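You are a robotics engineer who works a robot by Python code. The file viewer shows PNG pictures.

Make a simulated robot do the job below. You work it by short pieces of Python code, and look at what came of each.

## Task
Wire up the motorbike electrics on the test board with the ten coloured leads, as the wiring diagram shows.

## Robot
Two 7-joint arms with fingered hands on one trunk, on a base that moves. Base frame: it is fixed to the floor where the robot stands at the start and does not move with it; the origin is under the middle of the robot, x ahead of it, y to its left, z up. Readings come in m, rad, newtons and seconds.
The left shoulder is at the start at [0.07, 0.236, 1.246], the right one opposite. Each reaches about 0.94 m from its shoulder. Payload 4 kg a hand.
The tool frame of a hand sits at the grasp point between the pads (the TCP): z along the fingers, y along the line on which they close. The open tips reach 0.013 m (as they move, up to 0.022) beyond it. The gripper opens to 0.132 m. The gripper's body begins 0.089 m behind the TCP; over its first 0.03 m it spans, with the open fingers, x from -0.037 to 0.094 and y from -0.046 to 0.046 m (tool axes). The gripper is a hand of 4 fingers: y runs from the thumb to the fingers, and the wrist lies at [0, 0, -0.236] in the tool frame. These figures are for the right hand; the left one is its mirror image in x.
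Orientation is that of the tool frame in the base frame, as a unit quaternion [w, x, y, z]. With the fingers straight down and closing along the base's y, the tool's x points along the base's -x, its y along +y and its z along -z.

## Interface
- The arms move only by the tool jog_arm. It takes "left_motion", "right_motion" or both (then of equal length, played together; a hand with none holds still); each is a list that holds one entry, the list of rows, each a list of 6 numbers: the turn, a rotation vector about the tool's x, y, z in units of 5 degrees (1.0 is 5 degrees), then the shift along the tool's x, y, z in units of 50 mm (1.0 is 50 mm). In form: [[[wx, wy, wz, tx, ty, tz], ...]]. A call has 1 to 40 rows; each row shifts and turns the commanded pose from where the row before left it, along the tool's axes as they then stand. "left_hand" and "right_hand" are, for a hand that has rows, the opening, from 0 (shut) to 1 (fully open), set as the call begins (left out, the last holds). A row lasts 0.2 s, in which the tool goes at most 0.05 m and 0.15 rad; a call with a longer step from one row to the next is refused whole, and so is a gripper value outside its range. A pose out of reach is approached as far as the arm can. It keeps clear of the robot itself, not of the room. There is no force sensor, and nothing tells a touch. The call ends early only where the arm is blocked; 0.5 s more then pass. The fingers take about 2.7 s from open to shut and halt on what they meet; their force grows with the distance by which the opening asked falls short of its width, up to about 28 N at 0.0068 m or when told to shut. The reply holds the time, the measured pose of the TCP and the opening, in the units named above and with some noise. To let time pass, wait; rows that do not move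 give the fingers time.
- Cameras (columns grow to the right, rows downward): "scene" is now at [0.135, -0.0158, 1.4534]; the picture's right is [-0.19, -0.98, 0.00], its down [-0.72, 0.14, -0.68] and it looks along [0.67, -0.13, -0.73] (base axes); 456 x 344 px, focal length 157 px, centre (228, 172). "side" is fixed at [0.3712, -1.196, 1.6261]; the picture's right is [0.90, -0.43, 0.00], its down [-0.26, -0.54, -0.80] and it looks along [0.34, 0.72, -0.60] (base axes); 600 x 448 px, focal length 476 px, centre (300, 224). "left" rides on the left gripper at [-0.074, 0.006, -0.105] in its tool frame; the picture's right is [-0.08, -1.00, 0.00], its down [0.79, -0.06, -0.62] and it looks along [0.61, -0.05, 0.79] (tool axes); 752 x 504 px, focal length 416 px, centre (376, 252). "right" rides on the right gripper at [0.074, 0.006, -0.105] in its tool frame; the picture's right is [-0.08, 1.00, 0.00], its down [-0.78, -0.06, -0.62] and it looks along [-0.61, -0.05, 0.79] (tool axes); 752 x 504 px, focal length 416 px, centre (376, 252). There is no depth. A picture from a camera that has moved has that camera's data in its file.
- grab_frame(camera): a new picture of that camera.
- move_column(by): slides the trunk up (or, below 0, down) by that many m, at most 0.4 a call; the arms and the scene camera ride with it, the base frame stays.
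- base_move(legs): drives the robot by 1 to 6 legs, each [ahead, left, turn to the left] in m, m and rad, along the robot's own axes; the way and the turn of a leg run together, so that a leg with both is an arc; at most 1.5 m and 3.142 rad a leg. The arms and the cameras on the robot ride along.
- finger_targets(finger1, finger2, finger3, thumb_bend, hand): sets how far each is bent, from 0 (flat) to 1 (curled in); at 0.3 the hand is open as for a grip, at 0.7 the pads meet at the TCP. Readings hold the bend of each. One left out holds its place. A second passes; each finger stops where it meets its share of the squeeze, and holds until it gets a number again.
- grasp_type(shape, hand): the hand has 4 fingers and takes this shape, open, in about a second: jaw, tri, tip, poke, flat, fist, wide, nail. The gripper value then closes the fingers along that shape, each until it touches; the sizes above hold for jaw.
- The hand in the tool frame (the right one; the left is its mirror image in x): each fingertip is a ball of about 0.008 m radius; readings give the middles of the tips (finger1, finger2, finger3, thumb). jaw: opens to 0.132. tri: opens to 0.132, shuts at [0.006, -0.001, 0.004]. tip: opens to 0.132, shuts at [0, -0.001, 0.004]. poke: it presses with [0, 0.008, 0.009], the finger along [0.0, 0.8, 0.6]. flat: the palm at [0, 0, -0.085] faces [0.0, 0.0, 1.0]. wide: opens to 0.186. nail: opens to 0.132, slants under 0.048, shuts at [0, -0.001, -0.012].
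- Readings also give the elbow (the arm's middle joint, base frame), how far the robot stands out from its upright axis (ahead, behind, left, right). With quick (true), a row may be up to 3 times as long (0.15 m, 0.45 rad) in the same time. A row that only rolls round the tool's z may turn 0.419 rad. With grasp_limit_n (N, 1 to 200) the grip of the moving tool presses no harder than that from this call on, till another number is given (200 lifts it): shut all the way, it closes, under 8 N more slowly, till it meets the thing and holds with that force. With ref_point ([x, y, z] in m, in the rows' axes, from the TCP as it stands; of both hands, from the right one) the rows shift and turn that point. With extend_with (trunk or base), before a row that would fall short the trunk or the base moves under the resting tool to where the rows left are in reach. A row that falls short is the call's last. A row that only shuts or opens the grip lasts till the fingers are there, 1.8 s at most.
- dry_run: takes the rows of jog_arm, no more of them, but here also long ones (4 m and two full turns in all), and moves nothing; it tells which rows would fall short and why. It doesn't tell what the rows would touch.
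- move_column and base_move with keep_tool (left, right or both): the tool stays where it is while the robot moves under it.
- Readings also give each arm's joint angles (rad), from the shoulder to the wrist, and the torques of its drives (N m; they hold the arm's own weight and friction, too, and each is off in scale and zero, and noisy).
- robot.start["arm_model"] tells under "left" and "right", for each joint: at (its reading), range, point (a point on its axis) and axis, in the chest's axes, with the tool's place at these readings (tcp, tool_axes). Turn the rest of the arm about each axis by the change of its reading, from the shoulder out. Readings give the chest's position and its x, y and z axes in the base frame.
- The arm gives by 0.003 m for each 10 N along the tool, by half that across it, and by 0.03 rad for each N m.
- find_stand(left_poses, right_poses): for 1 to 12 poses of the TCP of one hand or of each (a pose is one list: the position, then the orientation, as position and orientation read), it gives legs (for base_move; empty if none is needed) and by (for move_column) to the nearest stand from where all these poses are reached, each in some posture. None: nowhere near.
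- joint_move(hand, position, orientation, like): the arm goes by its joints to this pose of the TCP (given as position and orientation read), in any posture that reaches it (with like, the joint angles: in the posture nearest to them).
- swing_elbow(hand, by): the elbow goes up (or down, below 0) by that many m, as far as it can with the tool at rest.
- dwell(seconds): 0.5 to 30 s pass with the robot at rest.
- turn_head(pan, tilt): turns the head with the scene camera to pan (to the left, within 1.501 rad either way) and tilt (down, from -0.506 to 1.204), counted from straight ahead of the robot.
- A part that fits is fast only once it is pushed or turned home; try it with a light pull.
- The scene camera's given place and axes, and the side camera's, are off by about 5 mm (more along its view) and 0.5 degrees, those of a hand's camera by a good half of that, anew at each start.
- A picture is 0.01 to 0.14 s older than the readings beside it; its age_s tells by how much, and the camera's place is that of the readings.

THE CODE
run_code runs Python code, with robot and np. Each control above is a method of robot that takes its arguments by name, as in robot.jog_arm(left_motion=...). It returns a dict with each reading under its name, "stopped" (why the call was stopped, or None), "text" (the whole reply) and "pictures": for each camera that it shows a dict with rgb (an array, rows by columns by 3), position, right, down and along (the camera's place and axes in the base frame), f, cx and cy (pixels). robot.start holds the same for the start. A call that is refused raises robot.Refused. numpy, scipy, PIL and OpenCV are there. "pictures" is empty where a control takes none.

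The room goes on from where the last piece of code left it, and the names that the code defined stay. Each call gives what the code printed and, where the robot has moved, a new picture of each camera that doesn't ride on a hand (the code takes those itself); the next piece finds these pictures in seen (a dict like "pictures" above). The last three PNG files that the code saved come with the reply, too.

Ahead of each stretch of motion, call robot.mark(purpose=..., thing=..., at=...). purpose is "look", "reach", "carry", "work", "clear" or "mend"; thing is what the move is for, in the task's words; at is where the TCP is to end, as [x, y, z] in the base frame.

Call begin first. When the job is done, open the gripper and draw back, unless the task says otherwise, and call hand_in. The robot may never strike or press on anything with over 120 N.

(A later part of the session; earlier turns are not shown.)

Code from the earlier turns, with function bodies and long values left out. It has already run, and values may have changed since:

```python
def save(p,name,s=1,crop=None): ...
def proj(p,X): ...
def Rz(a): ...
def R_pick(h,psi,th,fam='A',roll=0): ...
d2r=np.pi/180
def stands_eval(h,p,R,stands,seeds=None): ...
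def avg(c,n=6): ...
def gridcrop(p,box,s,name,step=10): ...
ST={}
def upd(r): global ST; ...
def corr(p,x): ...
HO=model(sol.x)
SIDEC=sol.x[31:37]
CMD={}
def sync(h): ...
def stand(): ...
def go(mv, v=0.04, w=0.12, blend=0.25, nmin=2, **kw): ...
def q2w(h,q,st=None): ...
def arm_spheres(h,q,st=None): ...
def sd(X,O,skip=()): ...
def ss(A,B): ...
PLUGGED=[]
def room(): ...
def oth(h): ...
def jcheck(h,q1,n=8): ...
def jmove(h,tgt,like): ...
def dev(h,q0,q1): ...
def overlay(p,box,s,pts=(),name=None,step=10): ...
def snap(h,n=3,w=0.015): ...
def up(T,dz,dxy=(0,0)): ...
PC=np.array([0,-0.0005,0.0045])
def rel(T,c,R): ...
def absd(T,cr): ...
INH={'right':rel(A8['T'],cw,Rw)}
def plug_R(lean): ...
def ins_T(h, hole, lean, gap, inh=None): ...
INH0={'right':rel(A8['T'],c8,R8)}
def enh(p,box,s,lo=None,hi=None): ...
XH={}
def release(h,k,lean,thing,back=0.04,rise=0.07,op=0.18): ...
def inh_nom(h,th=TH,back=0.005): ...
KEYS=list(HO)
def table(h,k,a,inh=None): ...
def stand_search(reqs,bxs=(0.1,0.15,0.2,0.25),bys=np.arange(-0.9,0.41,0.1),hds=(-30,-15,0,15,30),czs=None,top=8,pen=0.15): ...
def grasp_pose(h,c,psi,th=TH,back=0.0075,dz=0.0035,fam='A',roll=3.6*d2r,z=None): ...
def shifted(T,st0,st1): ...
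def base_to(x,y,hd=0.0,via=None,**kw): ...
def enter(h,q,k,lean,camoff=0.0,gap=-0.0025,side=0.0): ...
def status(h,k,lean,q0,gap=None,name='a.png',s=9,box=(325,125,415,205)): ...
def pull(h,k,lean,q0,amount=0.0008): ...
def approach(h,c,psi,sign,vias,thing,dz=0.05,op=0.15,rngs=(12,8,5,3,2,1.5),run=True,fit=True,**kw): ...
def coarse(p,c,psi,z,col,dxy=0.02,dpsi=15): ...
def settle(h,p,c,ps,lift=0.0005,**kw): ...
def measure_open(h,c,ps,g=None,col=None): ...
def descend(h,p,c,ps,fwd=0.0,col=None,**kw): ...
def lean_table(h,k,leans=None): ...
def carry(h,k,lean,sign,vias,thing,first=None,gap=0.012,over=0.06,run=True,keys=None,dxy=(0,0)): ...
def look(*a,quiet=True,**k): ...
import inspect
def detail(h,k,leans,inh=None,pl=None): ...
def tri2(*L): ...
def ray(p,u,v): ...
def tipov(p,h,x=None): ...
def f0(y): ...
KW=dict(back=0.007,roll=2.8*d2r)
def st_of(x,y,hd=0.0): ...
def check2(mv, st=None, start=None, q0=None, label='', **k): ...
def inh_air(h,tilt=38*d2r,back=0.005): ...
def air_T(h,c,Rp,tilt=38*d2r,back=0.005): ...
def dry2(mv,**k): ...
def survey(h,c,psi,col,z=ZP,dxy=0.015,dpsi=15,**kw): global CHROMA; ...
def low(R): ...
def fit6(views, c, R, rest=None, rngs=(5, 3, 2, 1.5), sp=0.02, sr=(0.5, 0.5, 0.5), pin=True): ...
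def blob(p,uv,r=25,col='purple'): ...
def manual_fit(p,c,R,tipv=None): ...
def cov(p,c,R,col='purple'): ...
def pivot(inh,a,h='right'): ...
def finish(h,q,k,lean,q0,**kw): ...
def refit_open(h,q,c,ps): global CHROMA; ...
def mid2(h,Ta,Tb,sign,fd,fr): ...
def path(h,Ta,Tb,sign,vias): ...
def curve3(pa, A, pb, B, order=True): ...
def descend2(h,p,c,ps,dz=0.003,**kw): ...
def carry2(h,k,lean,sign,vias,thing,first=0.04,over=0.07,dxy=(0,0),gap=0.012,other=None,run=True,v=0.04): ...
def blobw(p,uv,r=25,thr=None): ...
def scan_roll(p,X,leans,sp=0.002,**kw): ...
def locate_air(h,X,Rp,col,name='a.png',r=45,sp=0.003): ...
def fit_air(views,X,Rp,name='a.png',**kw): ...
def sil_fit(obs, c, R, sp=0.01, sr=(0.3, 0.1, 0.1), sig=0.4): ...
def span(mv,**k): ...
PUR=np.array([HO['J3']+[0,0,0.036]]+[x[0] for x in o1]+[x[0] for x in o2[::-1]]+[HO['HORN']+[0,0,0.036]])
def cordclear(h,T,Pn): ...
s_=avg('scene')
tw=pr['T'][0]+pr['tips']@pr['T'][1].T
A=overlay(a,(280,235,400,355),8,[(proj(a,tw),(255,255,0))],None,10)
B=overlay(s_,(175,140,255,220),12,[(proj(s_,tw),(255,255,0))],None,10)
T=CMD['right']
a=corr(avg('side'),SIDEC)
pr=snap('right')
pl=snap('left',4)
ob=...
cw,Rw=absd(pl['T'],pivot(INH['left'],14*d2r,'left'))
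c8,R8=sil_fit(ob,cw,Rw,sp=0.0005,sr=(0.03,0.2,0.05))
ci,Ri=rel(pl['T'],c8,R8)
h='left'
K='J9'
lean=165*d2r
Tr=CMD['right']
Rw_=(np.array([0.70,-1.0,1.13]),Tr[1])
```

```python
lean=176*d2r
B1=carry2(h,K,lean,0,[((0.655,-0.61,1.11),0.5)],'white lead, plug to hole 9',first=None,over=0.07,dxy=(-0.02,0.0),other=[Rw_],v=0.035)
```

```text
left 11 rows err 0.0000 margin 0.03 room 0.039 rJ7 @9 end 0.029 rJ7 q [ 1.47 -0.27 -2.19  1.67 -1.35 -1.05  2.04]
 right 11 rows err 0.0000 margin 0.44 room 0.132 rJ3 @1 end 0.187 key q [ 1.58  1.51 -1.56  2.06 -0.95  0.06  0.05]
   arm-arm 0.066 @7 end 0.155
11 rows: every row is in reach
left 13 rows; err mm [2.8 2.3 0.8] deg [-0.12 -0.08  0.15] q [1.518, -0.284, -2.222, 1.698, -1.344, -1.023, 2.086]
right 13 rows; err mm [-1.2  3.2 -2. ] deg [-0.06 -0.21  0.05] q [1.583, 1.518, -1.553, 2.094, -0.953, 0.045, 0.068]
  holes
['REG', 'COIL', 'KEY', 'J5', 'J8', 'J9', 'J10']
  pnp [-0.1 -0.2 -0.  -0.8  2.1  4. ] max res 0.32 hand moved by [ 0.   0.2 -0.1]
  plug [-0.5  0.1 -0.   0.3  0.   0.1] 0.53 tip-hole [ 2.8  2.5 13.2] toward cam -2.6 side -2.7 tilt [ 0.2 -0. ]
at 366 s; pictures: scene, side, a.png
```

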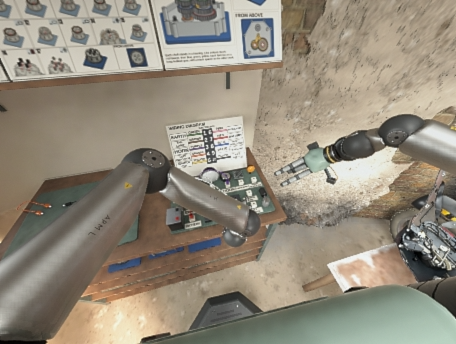

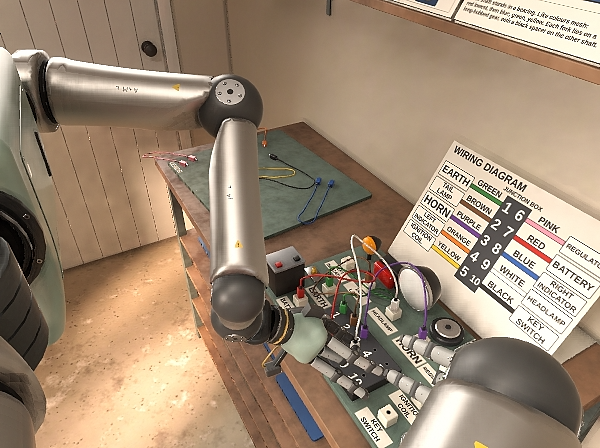

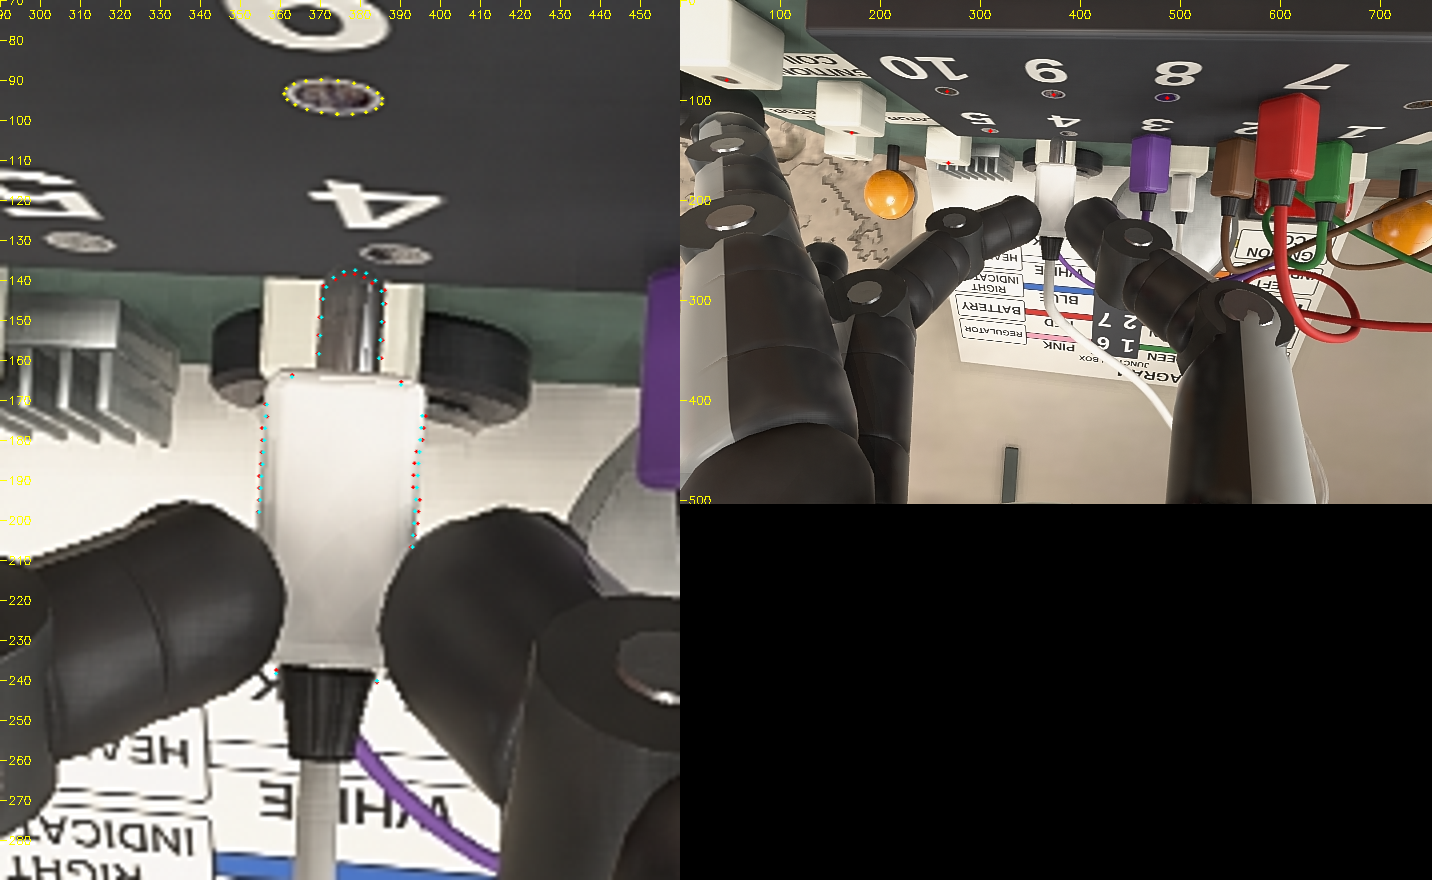

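```python
robot.mark(purpose='work',thing='white lead, plug into hole 9',at=[float(x) for x in ins_T(h,HO[K],lean,-0.01)[0]])
B2=enter(h,B1,K,lean,camoff=0.0002,gap=-0.003)
```

```text
left 4 rows; err mm [1.6 1.4 0.7] deg [ 0.01 -0.28  0.03] q [1.4, -0.225, -2.152, 1.646, -1.349, -1.127, 1.963]
  holes ['REG', 'J5', 'J6', 'J10']   pnp [ 0.3  0.4  0.6  3.7 -0.6  3. ] max res 0.41 hand moved by [ 0.6  0.2 -0.1]
  plug [-0.7  0.  -0.   0.2 -0.  -2.1] z -2.6 cam 0.7 side -0.3 tilt side -2.3 spring z 0.1 tau [13.94, -0.68, 4.93, 0.9, 0.11, -0.07, -0.22]
at 367 s; pictures: scene, side, a.png
```

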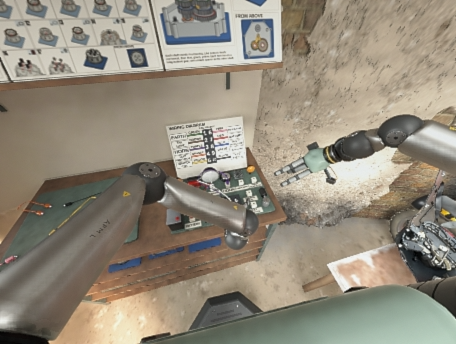

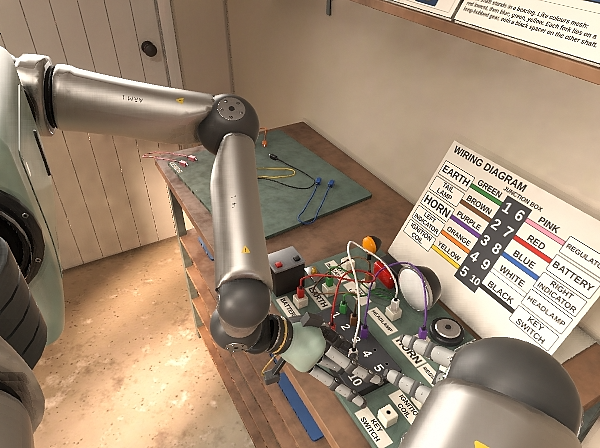

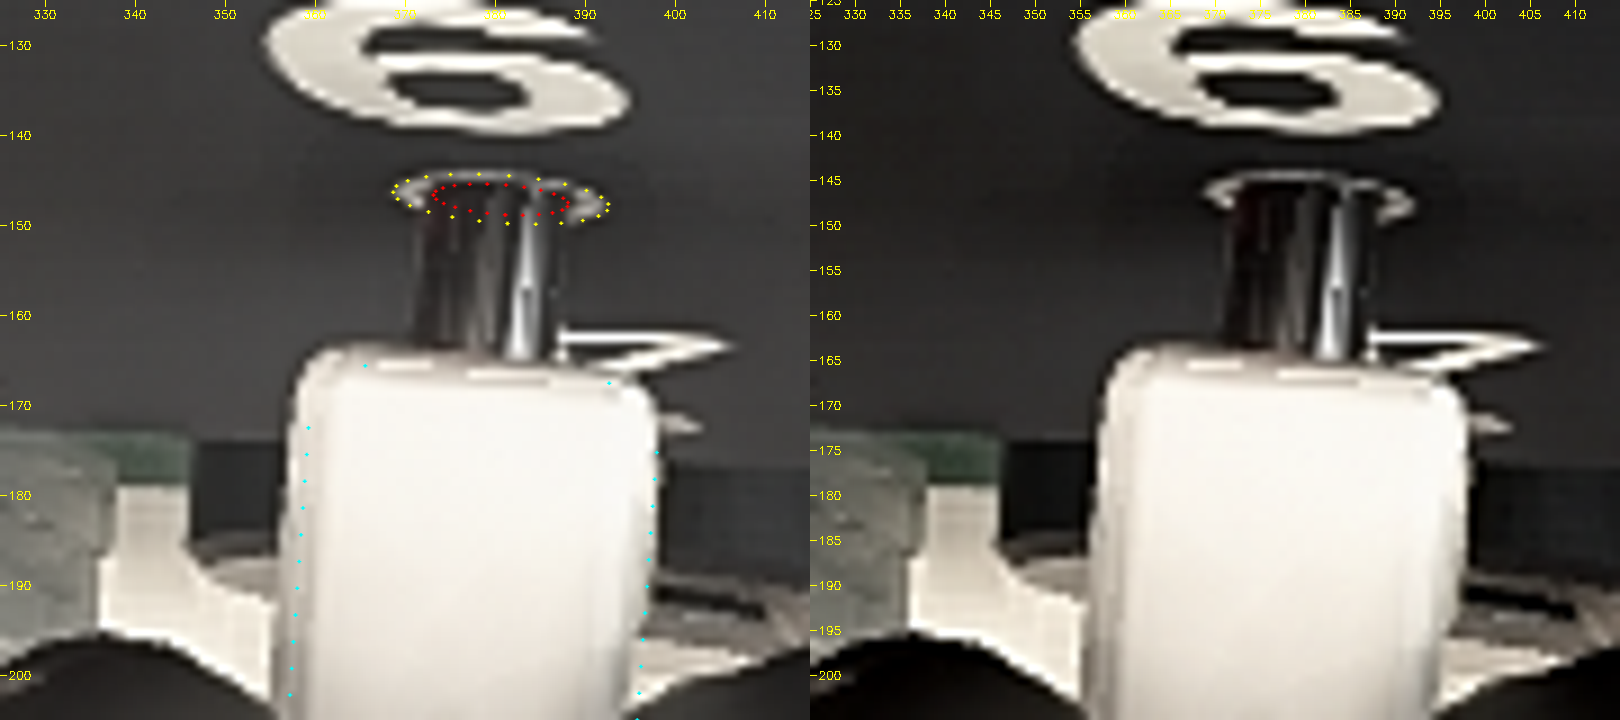

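```python
B3=finish(h,B2,K,lean,B1,side=0.0003,spring=0.007,cam=0.0)
```

```text
left 7 rows; err mm [1.6 1.5 9.1] deg [-0.19 -1.03  0.09] q [1.286, -0.136, -2.053, 1.621, -1.292, -1.255, 1.761]
  holes ['J5']   pnp [-1.2  0.3 -0.1 -0.2 -0.8 -0.2] max res 0.0 hand moved by [-0.2 -1.2  0.4]
  plug [-1.8 -0.1 -0.  -0.1 -0.  -0.5] z -8.4 cam 1.1 side 1.6 tilt side -0.5 spring z 8.6 tau [5.61, -1.34, 2.59, 2.61, 1.16, 3.15, -0.06]
NOT SURE IT IS HOME
at 369 s; pictures: scene, side, a.png
```

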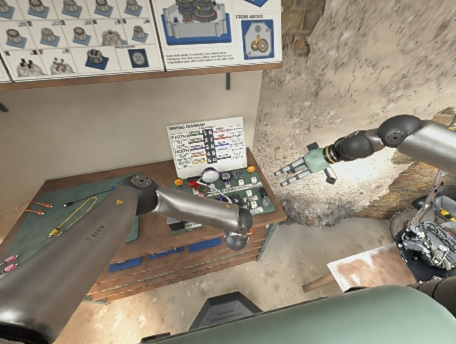

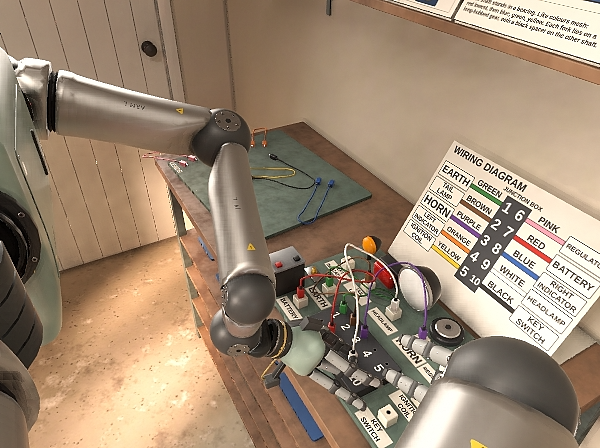

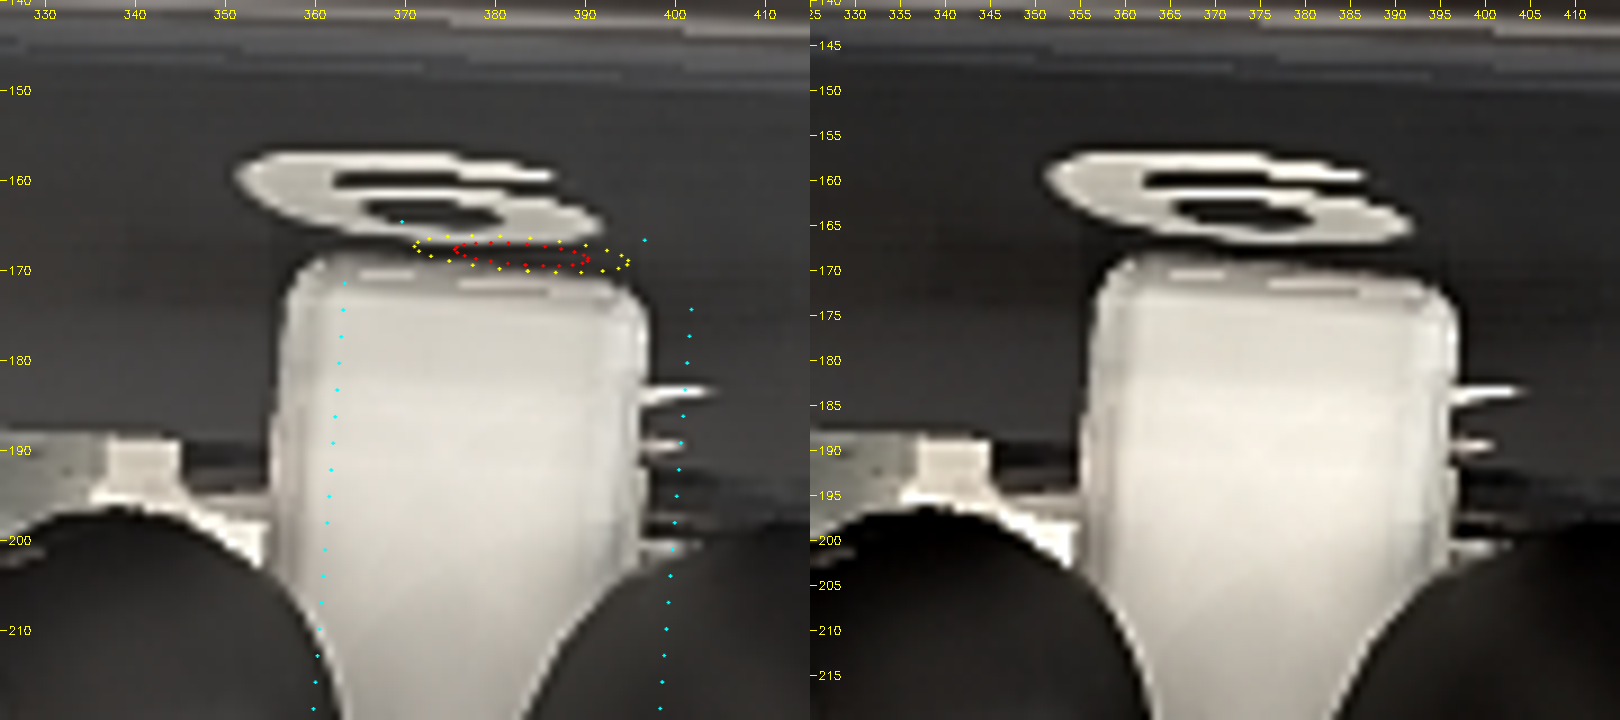

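```python
go({h:[up(CMD[h],0.0084+0.0022)]},v=0.004);B4=status(h,K,lean,B1,-0.010,box=(325,140,415,220))
```

```text
left 4 rows; err mm [ 2.2  2.4 -2. ] deg [-0.04 -0.22  0.14] q [1.283, -0.127, -2.032, 1.634, -1.323, -1.253, 1.773]
  holes ['J5', 'J6', 'J10']   pnp [ 0.5  0.2  0.  -0.3 -5.9  2. ] max res 0.11 hand moved by [-0.  -0.3  0.2]
  plug [-1.1  0.1  0.  -0.1 -0.  -1. ] z -9.5 cam 0.9 side -0.2 tilt side -1.1 spring z -2.3 tau [14.87, -2.84, 6.17, 2.59, 0.27, -0.39, -0.07]
at 370 s; pictures: scene, side, a.png
```

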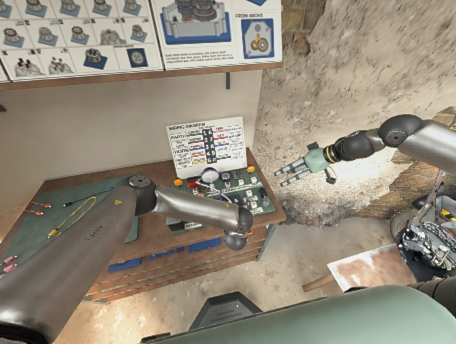

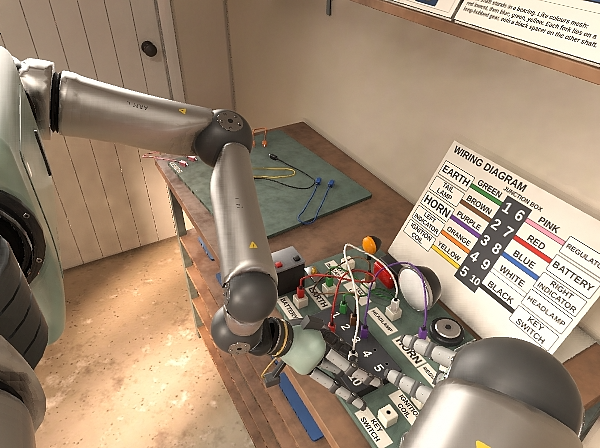

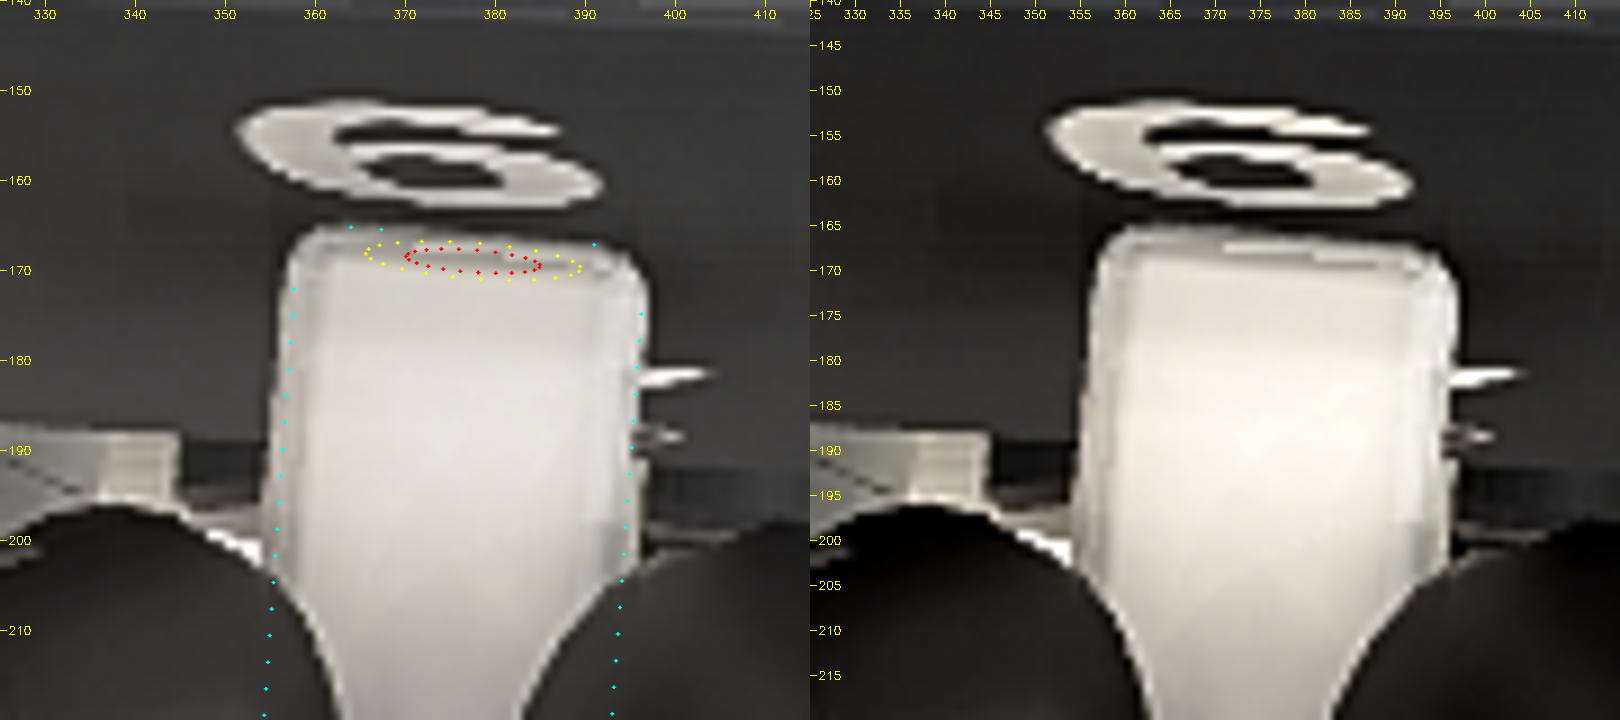

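```python
release(h,K,lean,'white lead, plug in hole 9',back=0.035,rise=0.09)
pl=snap('left');save(pl['rgb'],'a.png')
def brief(h,k,leans,inh,pl=None):
    pl=pl or PLUGGED;s=''
    for a in leans:
        b,m=table(h,k,a,inh);j=min([j for j in pl if j!=k],key=lambda j:m[KEYS.index(j)]);s+=' %d:%.0f/%.0f%s'%(a,b*1000,min(m[KEYS.index(j)],0.099)*1000,j)
    print(h[0],k,s)
for nm,f in(('mat40',lambda h:inh_nom(h,back=0.007)),('mat52',lambda h:pivot(inh_nom(h,back=0.007),12*d2r,h)),('air30',lambda h:inh_air(h,30*d2r,0.006))):
    print(nm);brief('left','LIND',range(80,161,10),f('left'));brief('right','LIND',range(190,281,10),f('right'));brief('right','J4',range(230,311,10),f('right'));brief('left','J4',range(170,231,10),f('left'))
a=corr(avg('side'),SIDEC);gridcrop(a,(270,215,480,400),6,'b.png',20)
```

```text
left 6 rows; err mm [ 1.  -0.8 -0.8] deg [-0.12  0.14 -0.17] q [0.616, 0.08, -1.178, 1.941, -1.292, -1.798, 0.791]
mat40
l LIND  80:-12/46EARTH 90:-9/33EARTH 100:-4/21EARTH 110:0/10EARTH 120:2/6EARTH 130:7/8EARTH 140:-0/-3EARTH 150:1/-7EARTH 160:-11/-6EARTH
r LIND  190:-11/13BATT 200:7/12BATT 210:22/14TAIL 220:13/14TAIL 230:5/10J1 240:-0/11J1 250:-0/11EARTH 260:2/4EARTH 270:-6/-5EARTH 280:-12/-7EARTH
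r J4  230:-0/1J9 240:-0/-1J9 250:-0/0J9 260:-0/4J9 270:-0/7J9 280:-0/12J9 290:-0/16J9 300:-0/17J3 310:4/14J3
l J4  170:6/-8J3 180:9/-7J3 190:9/-3J3 200:9/2J3 210:9/6J3 220:9/8J9 230:9/1J9
mat52
l LIND  80:-13/50EARTH 90:-8/37EARTH 100:-3/25EARTH 110:-0/14EARTH 120:2/7EARTH 130:2/7EARTH 140:-3/-4EARTH 150:-0/-11EARTH 160:-14/-8EARTH
r LIND  190:-19/-3BATT 200:5/-8BATT 210:12/-6BATT 220:9/4EARTH 230:2/-9J1 240:-3/-11J1 250:-3/-0EARTH 260:2/-6EARTH 270:-6/-7EARTH 280:-11/-10EARTH
r J4  230:-3/-4J9 240:-3/-3J9 250:-3/0J9 260:-3/3J9 270:-3/7J9 280:-3/12J9 290:-3/17J9 300:-3/17J3 310:0/14J3
l J4  170:3/-9J3 180:7/-7J3 190:9/-2J3 200:8/2J3 210:6/6J3 220:7/3J9 230:9/-5J9
air30
l LIND  80:-8/34EARTH 90:-7/20EARTH 100:-4/7EARTH 110:2/-1EARTH 120:7/0EARTH 130:1/3EARTH 140:-2/-8EARTH 150:2/-6EARTH 160:11/0TAIL
r LIND  190:2/28TAIL 200:8/25TAIL 210:24/23TAIL 220:18/24TAIL 230:8/29TAIL 240:-1/31EARTH 250:-2/23EARTH 260:-0/15EARTH 270:-6/5EARTH 280:-7/-5EARTH
r J4  230:-2/-3J7 240:-2/-0J7 250:-2/1J9 260:-2/1J9 270:-2/4J9 280:-2/6J9 290:-2/10J9 300:-2/15J9 310:-0/12J3
l J4  170:7/-7J3 180:9/-5J3 190:9/-4J3 200:9/-0J3 210:9/3J3 220:9/7J3 230:9/8J9
at 373 s; pictures: scene, side, a.png, b.png
```

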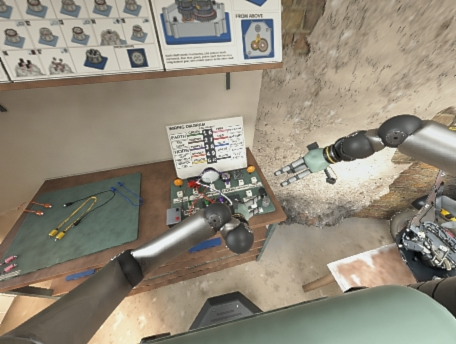

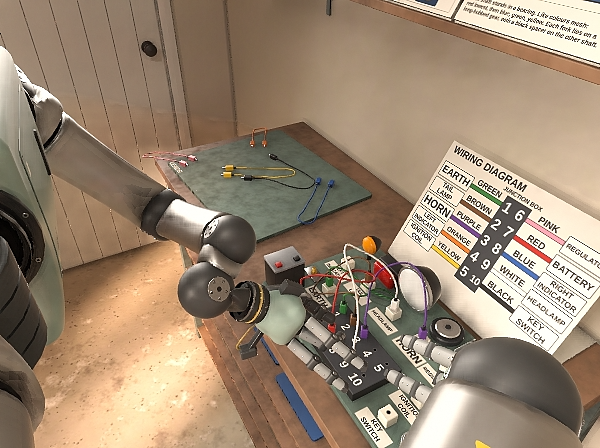

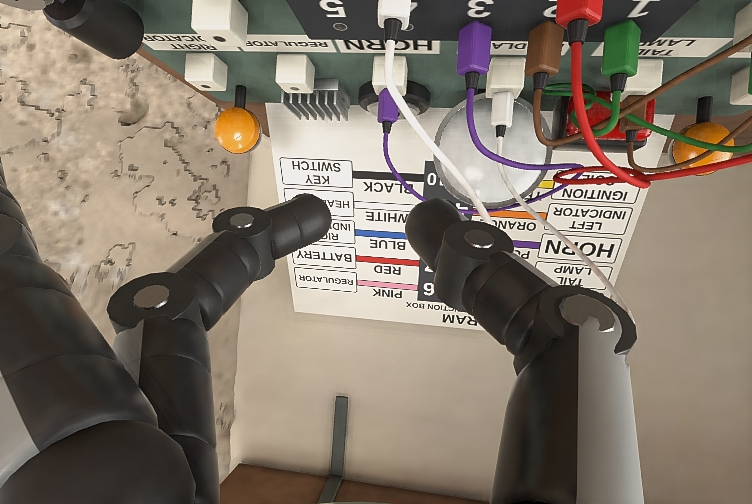

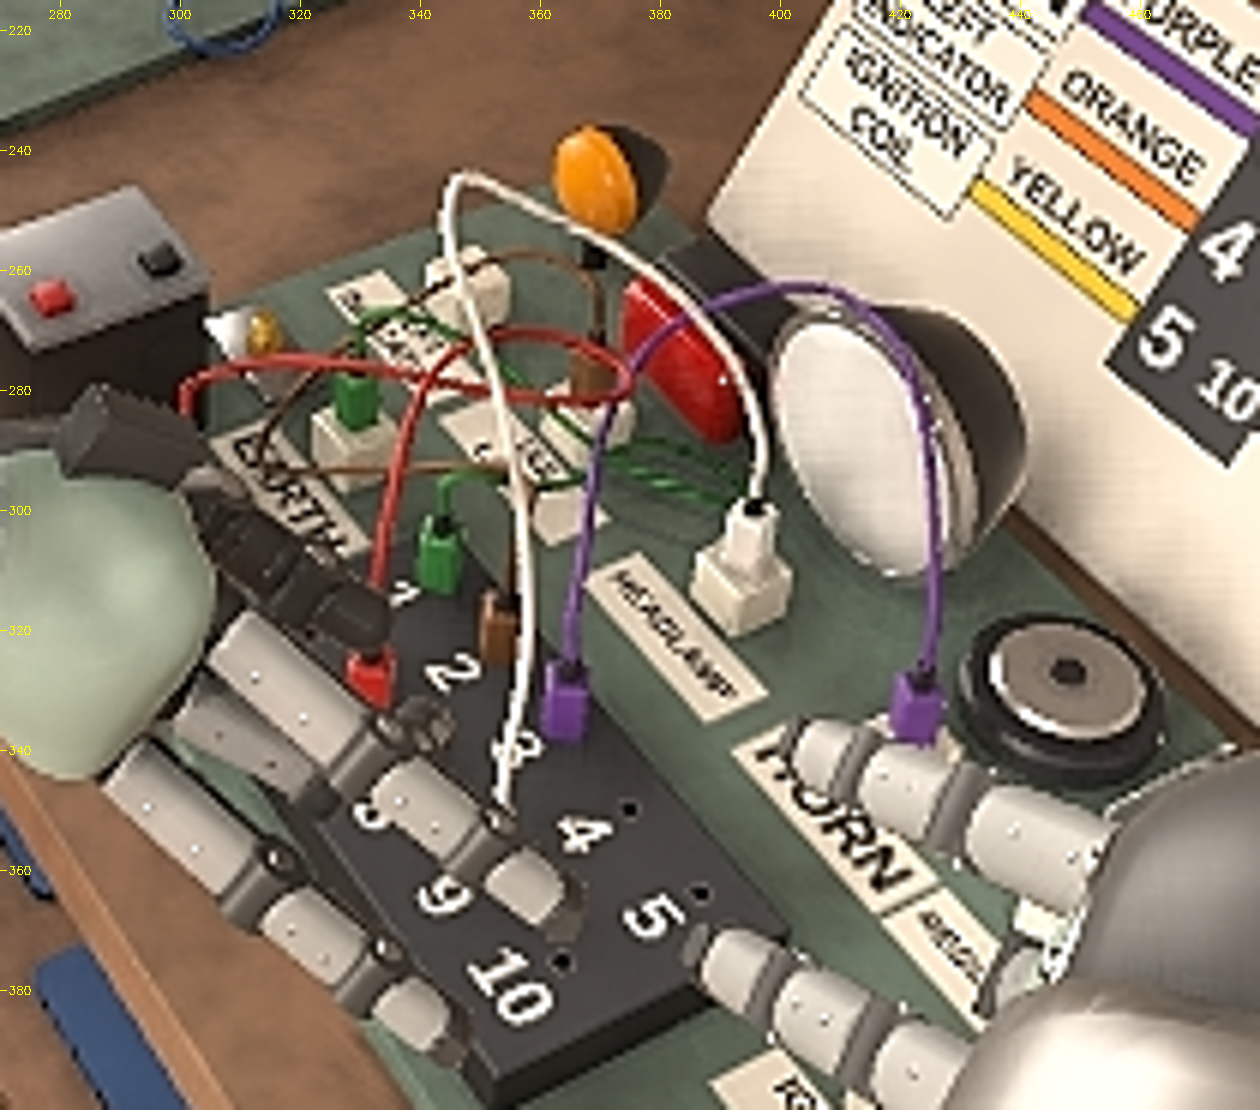

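```python
O2=np.array([0.8785,0.1466]);gl=grasp_pose('left',O2,-112*d2r,**KW)
Lh=(np.array([0.76,0.04,1.41]),R_pick('left',-75*d2r,85*d2r)@Rz(100*d2r))
stand_search([('left',gl),('right',air_T('right',[0.77,0.07,1.02],plug_R(190*d2r),36*d2r)),('right',air_T('right',[0.77,0.07,1.02],plug_R(250*d2r),36*d2r)),('left',Lh)],bxs=(0.16,0.2,0.22),bys=np.arange(-0.2,0.51,0.1),hds=(-40,-25,-10,0),pen=0.1,top=5)
TL=ins_T('left',HO['LIND'],126*d2r,0.0,inh_nom('left'));TR=ins_T('right',HO['J4'],285*d2r,0.0,inh_air('right'))
stand_search([('left',TL),('right',TR)],bxs=(0.15,0.2,0.23),bys=np.arange(-0.8,-0.29,0.05),hds=(-10,0,15),pen=0.02,top=5)
s_=avg('scene');gridcrop(s_,(160,150,290,235),10,'a.png',10)
```

```text
[  0.19   0.3  -25.     1.38] [0.43 0.35 0.49 0.49] [ 1.2  0.4 -2.   0.5 -0.4  1.1  2.3] [ 1.1  0.4 -1.2  1.6 -1.1 -0.7  0.2]
[  0.17   0.2  -25.     1.38] [0.47 0.27 0.49 0.39] [ 1.2  0.5 -2.   0.5 -0.4  1.2  2.2] [ 0.6 -0.1 -0.5  1.5 -1.  -1.3 -0.5]
[  0.19   0.2  -25.     1.38] [0.62 0.23 0.5  0.32] [ 1.2  0.6 -1.9  0.7 -0.6  1.   2. ] [ 0.5 -0.2 -0.5  1.6 -1.  -1.4 -0.7]
[  0.2    0.1  -25.     1.38] [0.65 0.19 0.44 0.23] [ 1.2  0.7 -1.9  0.7 -0.7  1.1  1.9] [ 0.5 -0.2 -0.8  1.6 -0.3 -1.5 -1. ]
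[  0.18   0.1  -25.     1.38] [0.52 0.17 0.38 0.3 ] [ 1.2  0.7 -2.   0.6 -0.5  1.2  2. ] [ 0.5 -0.2 -0.8  1.5 -0.3 -1.4 -1. ]
[  0.16  -0.55 -10.     1.38] [0.87 0.52] [ 1.1  0.9 -1.5  1.6 -0.6 -0.1 -0.3] [ 1.4  0.3 -2.   0.8 -0.9  0.9 -1.3]
[  0.17  -0.6  -10.     1.38] [0.87 0.5 ] [ 1.1  1.  -1.5  1.6 -0.6  0.  -0.3] [ 1.4  0.3 -1.9  0.9 -1.   0.8 -1.2]
[  0.25  -0.7  -10.     1.38] [0.69 0.5 ] [ 0.4  1.2 -0.7  1.8 -0.7 -0.  -0.5] [ 1.3  0.4 -1.7  1.4 -1.   0.3 -1. ]
[ 0.18 -0.8  15.    1.38] [0.75 0.5 ] [ 1.3  0.5 -1.7  0.9 -0.7  0.5 -0.7] [ 1.1  0.7 -1.4  1.5 -1.   0.2 -0.9]
[  0.26  -0.75 -10.     1.38] [0.74 0.5 ] [ 0.3  1.3 -0.7  1.8 -0.7  0.1 -0.6] [ 1.3  0.3 -1.6  1.4 -1.   0.3 -1. ]
at 373 s; pictures: a.png
```

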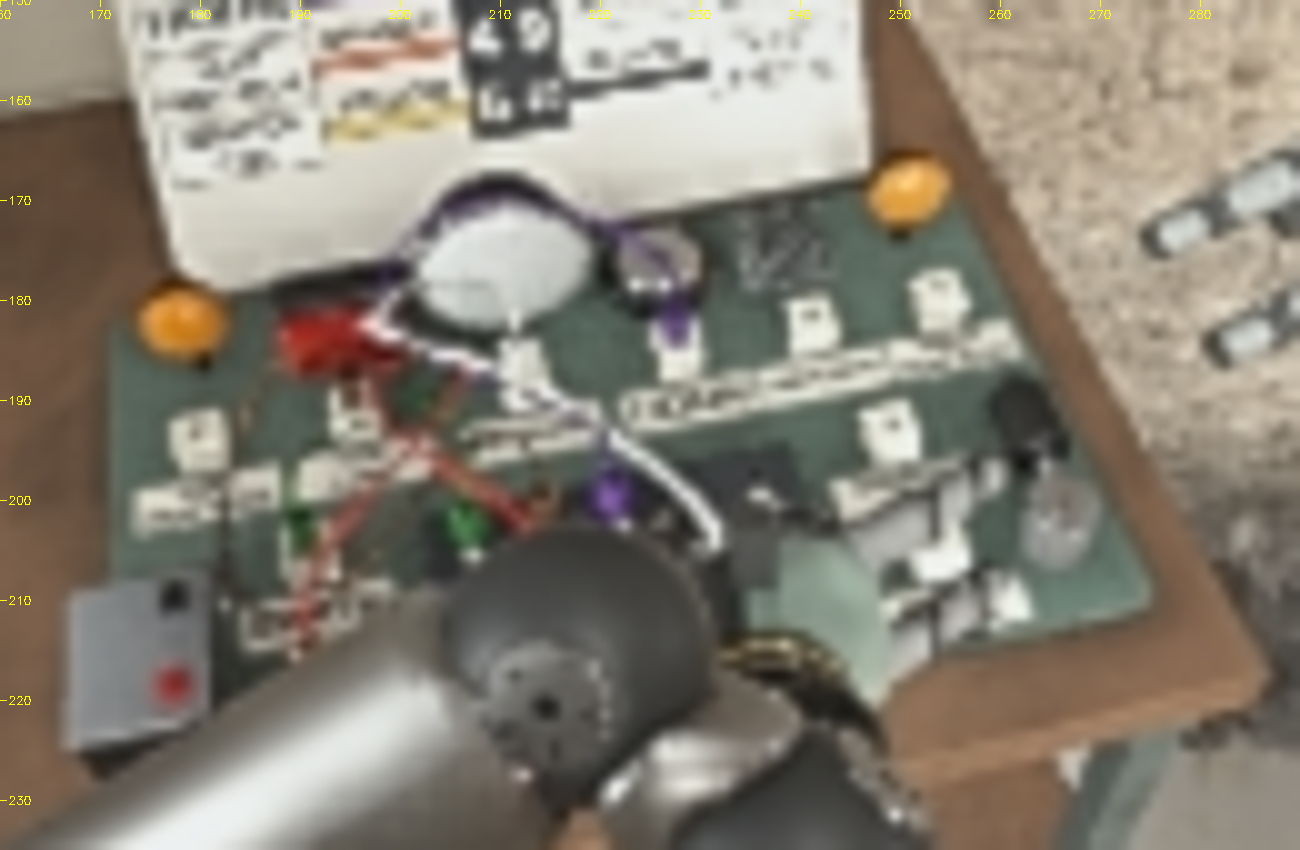

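```python
s0=stand();s1=st_of(0.19,0.22,-25*d2r);Tl=CMD['left'];Lr=shifted(up(gl,0.085),s1,s0);print(Lr[0])
best=None
for vias in([((0.64,-0.60,1.10),0.35,0.15),((0.70,-0.44,1.11),0.8,0.55)],[((0.65,-0.58,1.11),0.5,0.3),((0.72,-0.42,1.11),0.9,0.7)]):
    mv={'left':path('left',Tl,Lr,-1,vias)+[Lr]};q1=check2(mv)
    if dry2(mv) and best is None:best=mv;qb=q1
st1={'left':up(gl,0.085),'right':shifted(CMD['right'],s0,s1)};print(st1['right'][0])
q2=check2({'left':[gl]},s1,st1,qb,'down')
```

```text
[ 0.8224 -0.4164  0.9892]
 left 20 rows err 0.1878 margin 0.02 room 0.052 lind @17 end 0.056 lind q [ 0.88 -0.16  0.99  1.05 -0.   -1.99 -0.49]
   arm-arm 0.106 @0 end 0.340
20 rows: left hand would fall short: row 8, 9, 10, 11, 12, 13, 14, 15, 16, 17, 18, 19, 20 (row 8: joint 6 at its end (1 is at the shoulder); short by 0.011 m and 0.052 rad; another posture of the arm reaches the last pose; with extend_with the robot looks for a place from which the rows are in reach)
 left 19 rows err 0.1479 margin 0.02 room 0.055 lind @16 end 0.056 lind q [ 0.88 -0.16  0.99  1.05 -0.   -1.99 -0.49]
   arm-arm 0.104 @0 end 0.340
19 rows: left hand would fall short: row 8, 9, 10, 11, 12, 13, 14, 15, 16 (row 8: the arm would meet the robot's body; short by 0.011 m and 0.052 rad; another posture of the arm reaches the last pose; with extend_with the robot looks for a place from which the rows are in reach)
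[ 0.5257 -0.3214  1.13  ]
Traceback (most recent call last):
  File "code181", line 7, in <module>
    q2=check2({'left':[gl]},s1,st1,qb,'down')
                                   ^^
NameError: name 'qb' is not defined
at 373 s; pictures: scene, side
```

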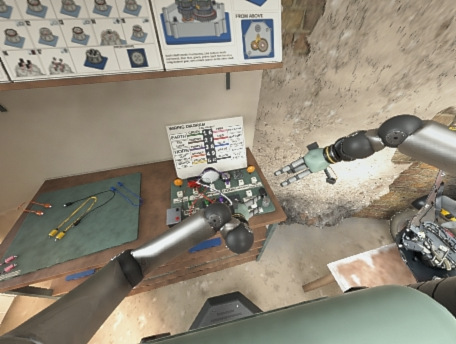

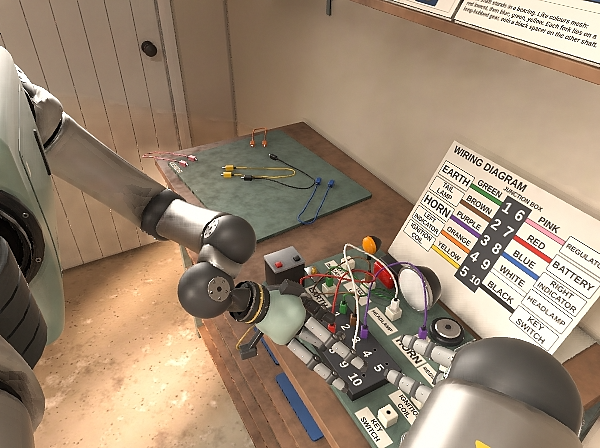

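```python
print(ST['left_elbow'])
def Rlean(h,lean,tilt):return air_T(h,[0,0,0],plug_R(lean*d2r),tilt*d2r)[1]
best=None
for R1,p1 in((Rlean('left',140,35),(0.655,-0.62,1.10)),(Rlean('left',120,40),(0.66,-0.58,1.11)),(Rlean('left',150,25),(0.66,-0.64,1.10))):
    T1=(np.array(p1),R1);mv={'left':[T1]+path('left',T1,Lr,-1,[((0.73,-0.43,1.11),0.8,0.45)])+[Lr]};q1=check2(mv)
    if dry2(mv) and best is None:best=mv;qb=q1
```

```text
[0.4511, -0.4129, 1.0995]
 left 24 rows err 0.1591 margin 0.02 room 0.053 lind @21 end 0.056 lind q [ 0.88 -0.16  0.99  1.05 -0.   -1.99 -0.49]
   arm-arm 0.105 @0 end 0.340
24 rows: left hand would fall short: row 7, 8, 9, 10, 11, 12, 13, 14, 15, 16 (row 7: joint 6 at its end (1 is at the shoulder); short by 0.017 m and 0.087 rad; another posture of the arm reaches the last pose; with extend_with the robot looks for a place from which the rows are in reach)
 left 28 rows err 0.1786 margin 0.02 room 0.053 lind @25 end 0.056 lind q [ 0.88 -0.16  0.99  1.05 -0.   -1.99 -0.49]
   arm-arm 0.105 @0 end 0.340
28 rows: left hand would fall short: row 5, 8, 9, 10, 11, 12, 13, 14, 15, 16, 17, 18 (row 5: the arm would meet the robot's body; short by 0.008 m and 0.035 rad; another posture of the arm reaches the last pose; with extend_with the robot looks for a place from which the rows are in reach)
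 left 23 rows err 0.1574 margin 0.02 room 0.052 lind @19 end 0.056 lind q [ 0.88 -0.16  0.99  1.05 -0.   -1.99 -0.49]
   arm-arm 0.104 @0 end 0.340
23 rows: left hand would fall short: row 6, 7, 8, 9, 10, 11, 12, 13, 14 (row 6: joint 6 at its end (1 is at the shoulder); short by 0.021 m and 0.087 rad; another posture of the arm reaches the last pose; with extend_with the robot looks for a place from which the rows are in reach)
at 373 s; pictures: scene, side
```

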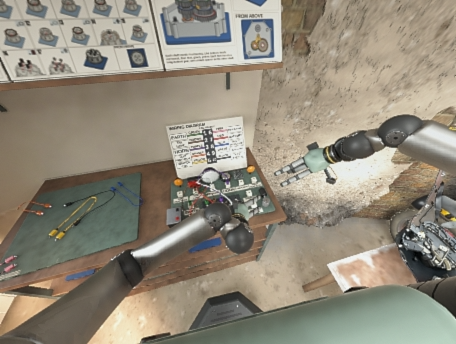

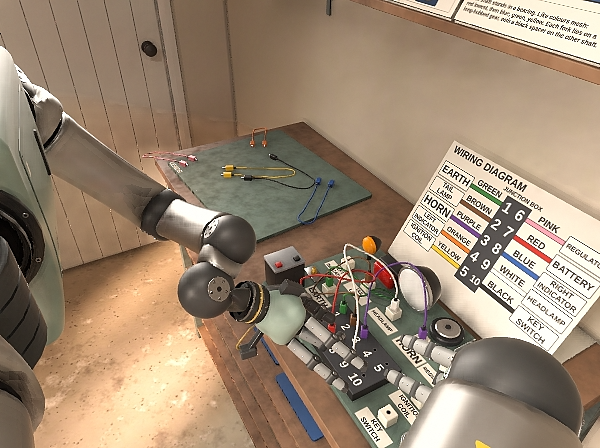

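```python
robot.mark(purpose='reach',thing='orange lead, plug for the left indicator',at=[float(x) for x in gl[0]])
r=upd(robot.swing_elbow(hand='left',by=0.24));print(r['stopped'],ST['left_elbow'],ST['left_joint angles'],ST['left_position']);sync('left');sync('right')
s0=stand();s1=st_of(0.19,0.22,-25*d2r);Tl=CMD['left'];Lr=shifted(up(gl,0.085),s1,s0);best=None
for vias in([((0.645,-0.59,1.10),0.5,0.15),((0.72,-0.43,1.11),0.9,0.6)],[((0.65,-0.58,1.11),0.5,0.3),((0.72,-0.42,1.11),0.9,0.7)]):
    mv={'left':path('left',Tl,Lr,-1,vias)+[Lr]};q1=check2(mv)
    if dry2(mv) and best is None:best=mv;qb=q1
```

```text
None [0.5627, -0.4234, 1.249] [1.253, 0.042, -2.169, 1.965, 1.1, -1.765, -0.518] [0.6457, -0.7464, 1.028]
 left 20 rows err 0.2122 margin 0.02 room 0.052 lind @17 end 0.056 lind q [ 0.88 -0.16  0.99  1.05 -0.   -1.99 -0.49]
   arm-arm 0.107 @0 end 0.340
20 rows: left hand would fall short: row 7, 8, 9, 10, 11, 12, 13, 14, 15, 16, 18 (row 7: joint 6 at its end (1 is at the shoulder); short by 0.012 m and 0.07 rad; another posture of the arm reaches the last pose; with extend_with the robot looks for a place from which the rows are in reach)
 left 19 rows err 0.2045 margin 0.02 room 0.054 lind @16 end 0.056 lind q [ 0.88 -0.16  0.99  1.05 -0.   -1.99 -0.49]
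   arm-arm 0.105 @0 end 0.340
19 rows: left hand would fall short: row 8, 9, 10, 11, 12, 13, 14, 15, 16 (row 8: the arm would meet the robot's body; short by 0.012 m and 0.07 rad; another posture of the arm reaches the last pose; with extend_with the robot looks for a place from which the rows are in reach)
at 376 s; pictures: scene, side
```

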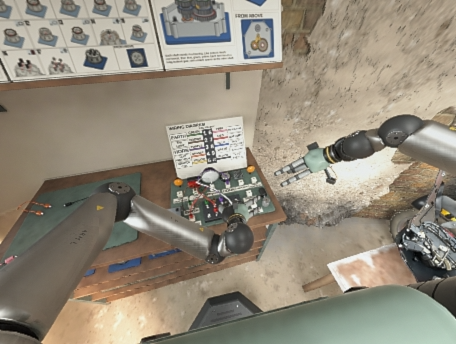

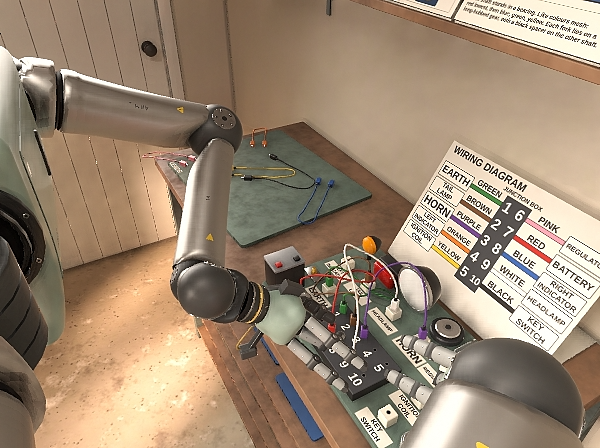

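```python
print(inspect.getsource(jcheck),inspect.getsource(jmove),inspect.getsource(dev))
WHT=np.array([HO['J9']+[0,0,0.036],[0.70,-0.735,1.0],[0.73,-0.68,1.06],[0.77,-0.61,1.10],[0.81,-0.62,1.06],[0.828,-0.66,0.99],HO['HEAD']+[0,0,0.036]])
RED=np.array([HO['J7']+[0,0,0.036],[0.69,-0.66,1.0],[0.74,-0.62,1.02],[0.79,-0.62,1.01],[0.75,-0.64,1.02],[0.69,-0.575,0.99],HO['BATT']+[0,0,0.036]])
CORD=np.concatenate([np.linspace(P_[i],P_[i+1],5) for P_ in(WHT,RED,PUR) for i in range(len(P_)-1)])
def jpath(h,q1,n=25):
    q0=np.array(ST[h+'_joint angles']);O=room();B=arm_spheres(oth(h),ST[oth(h)+'_joint angles']);out=[]
    for t in np.linspace(0,1,n):
        q=q0+t*(q1-q0);S=arm_spheres(h,q);p=q2w(h,q,None)[0]
        out.append((sd(S,O)[0],(np.linalg.norm(S[:,None,:3]-CORD[None],axis=2)-S[:,3:4]).min(),ss(S,B),*p))
    out=np.array(out);print('room %.3f cords %.3f arm %.3f'%tuple(out[:,:3].min(0)),'tcp',np.round(out[::4,3:],2).tolist());return out
for Tt in(Lr,up(Lr,0.08),up(Lr,0.12,(-0.05,0.05))):
    sc,Q=stands_eval('left',*Tt,[stand()]);print(np.round(Q[0],2),sc);o=jpath('left',Q[0])
```

```text
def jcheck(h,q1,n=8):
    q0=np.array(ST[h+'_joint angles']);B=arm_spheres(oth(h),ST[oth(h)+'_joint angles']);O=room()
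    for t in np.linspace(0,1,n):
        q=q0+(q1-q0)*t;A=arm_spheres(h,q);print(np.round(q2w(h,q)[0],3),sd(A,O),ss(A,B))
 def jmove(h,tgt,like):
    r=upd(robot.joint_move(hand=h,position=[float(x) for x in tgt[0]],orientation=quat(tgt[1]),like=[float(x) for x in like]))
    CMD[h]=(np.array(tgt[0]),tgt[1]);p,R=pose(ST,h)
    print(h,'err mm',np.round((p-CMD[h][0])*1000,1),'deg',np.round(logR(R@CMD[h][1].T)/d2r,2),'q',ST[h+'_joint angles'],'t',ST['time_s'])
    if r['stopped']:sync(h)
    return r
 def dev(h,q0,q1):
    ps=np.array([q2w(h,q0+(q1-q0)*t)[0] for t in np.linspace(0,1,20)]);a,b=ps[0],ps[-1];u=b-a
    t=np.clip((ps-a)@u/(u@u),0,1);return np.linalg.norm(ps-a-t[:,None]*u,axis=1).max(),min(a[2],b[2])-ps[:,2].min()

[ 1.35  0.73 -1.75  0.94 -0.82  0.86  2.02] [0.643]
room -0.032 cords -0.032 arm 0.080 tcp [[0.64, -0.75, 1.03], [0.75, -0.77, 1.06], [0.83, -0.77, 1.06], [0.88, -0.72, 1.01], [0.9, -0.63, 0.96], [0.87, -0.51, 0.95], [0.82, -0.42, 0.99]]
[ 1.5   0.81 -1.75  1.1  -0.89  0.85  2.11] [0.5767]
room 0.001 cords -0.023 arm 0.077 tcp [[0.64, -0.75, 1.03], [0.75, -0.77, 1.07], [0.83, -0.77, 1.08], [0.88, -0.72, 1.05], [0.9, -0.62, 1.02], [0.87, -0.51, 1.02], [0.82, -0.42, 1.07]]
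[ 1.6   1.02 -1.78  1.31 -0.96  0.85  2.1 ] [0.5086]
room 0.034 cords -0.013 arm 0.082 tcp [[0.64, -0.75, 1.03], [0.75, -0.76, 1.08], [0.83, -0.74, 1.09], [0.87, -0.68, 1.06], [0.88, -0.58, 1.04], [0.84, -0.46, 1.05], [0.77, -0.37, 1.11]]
at 376 s; pictures: none, as the robot has not moved
```

```python
S=arm_spheres('left',ST['left_joint angles']);Sr=arm_spheres('right',ST['right_joint angles']);O=room();b=np.array(ST['robot x, y, heading']);via=np.array([0.12,-0.35,-8*d2r]);end=np.array([0.19,0.22,-25*d2r]);m=[]
for A_,B_ in((b,via),(via,end)):
    for t in np.linspace(0,1,15):
        s=A_+t*(B_-A_);row=[]
        for X in(S,Sr):
            Y=X.copy();Y[:,:3]=(X[:,:3]-[b[0],b[1],0])@Rz(s[2]-b[2]).T+[s[0],s[1],0];row+=[sd(Y,O)[0],(np.linalg.norm(Y[:,None,:3]-CORD[None],axis=2)-Y[:,3:4]).min()]
        m.append(row)
print(np.round(np.array(m).min(0),3))
if np.array(m).min()>0.015:
    r=base_to(*end,via=tuple(via));print(r['stopped'],ST['left_position'])
    for dz in(0.07,0.10):
        Tt=up(gl,dz);sc,Q=stands_eval('left',*Tt,[stand()]);print(np.round(Q[0],2),sc,dev('left',np.array(ST['left_joint angles']),Q[0]));o=jpath('left',Q[0])
```

```text
[0.06  0.049 0.162 0.146]
base [0.1888, 0.2211, -0.439] t 381.1
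None [0.5803, -0.0687, 1.0273]
[ 1.32  0.71 -1.76  0.89 -0.8   0.88  2.01] [0.6612] (np.float64(0.1983511689721695), np.float64(0.04110015060693528))
room 0.015 cords 0.347 arm 0.080 tcp [[0.58, -0.07, 1.03], [0.67, -0.14, 1.06], [0.74, -0.17, 1.05], [0.81, -0.15, 1.0], [0.86, -0.07, 0.95], [0.89, 0.05, 0.93], [0.88, 0.16, 0.97]]
[ 1.37  0.75 -1.75  0.97 -0.84  0.86  2.04] [0.6289] (np.float64(0.19678513403053424), np.float64(0.046282413124387745))
room 0.040 cords 0.352 arm 0.079 tcp [[0.58, -0.07, 1.03], [0.67, -0.14, 1.07], [0.74, -0.17, 1.06], [0.81, -0.15, 1.02], [0.86, -0.07, 0.97], [0.89, 0.05, 0.96], [0.88, 0.16, 1.0]]
at 381 s; pictures: scene, side
```

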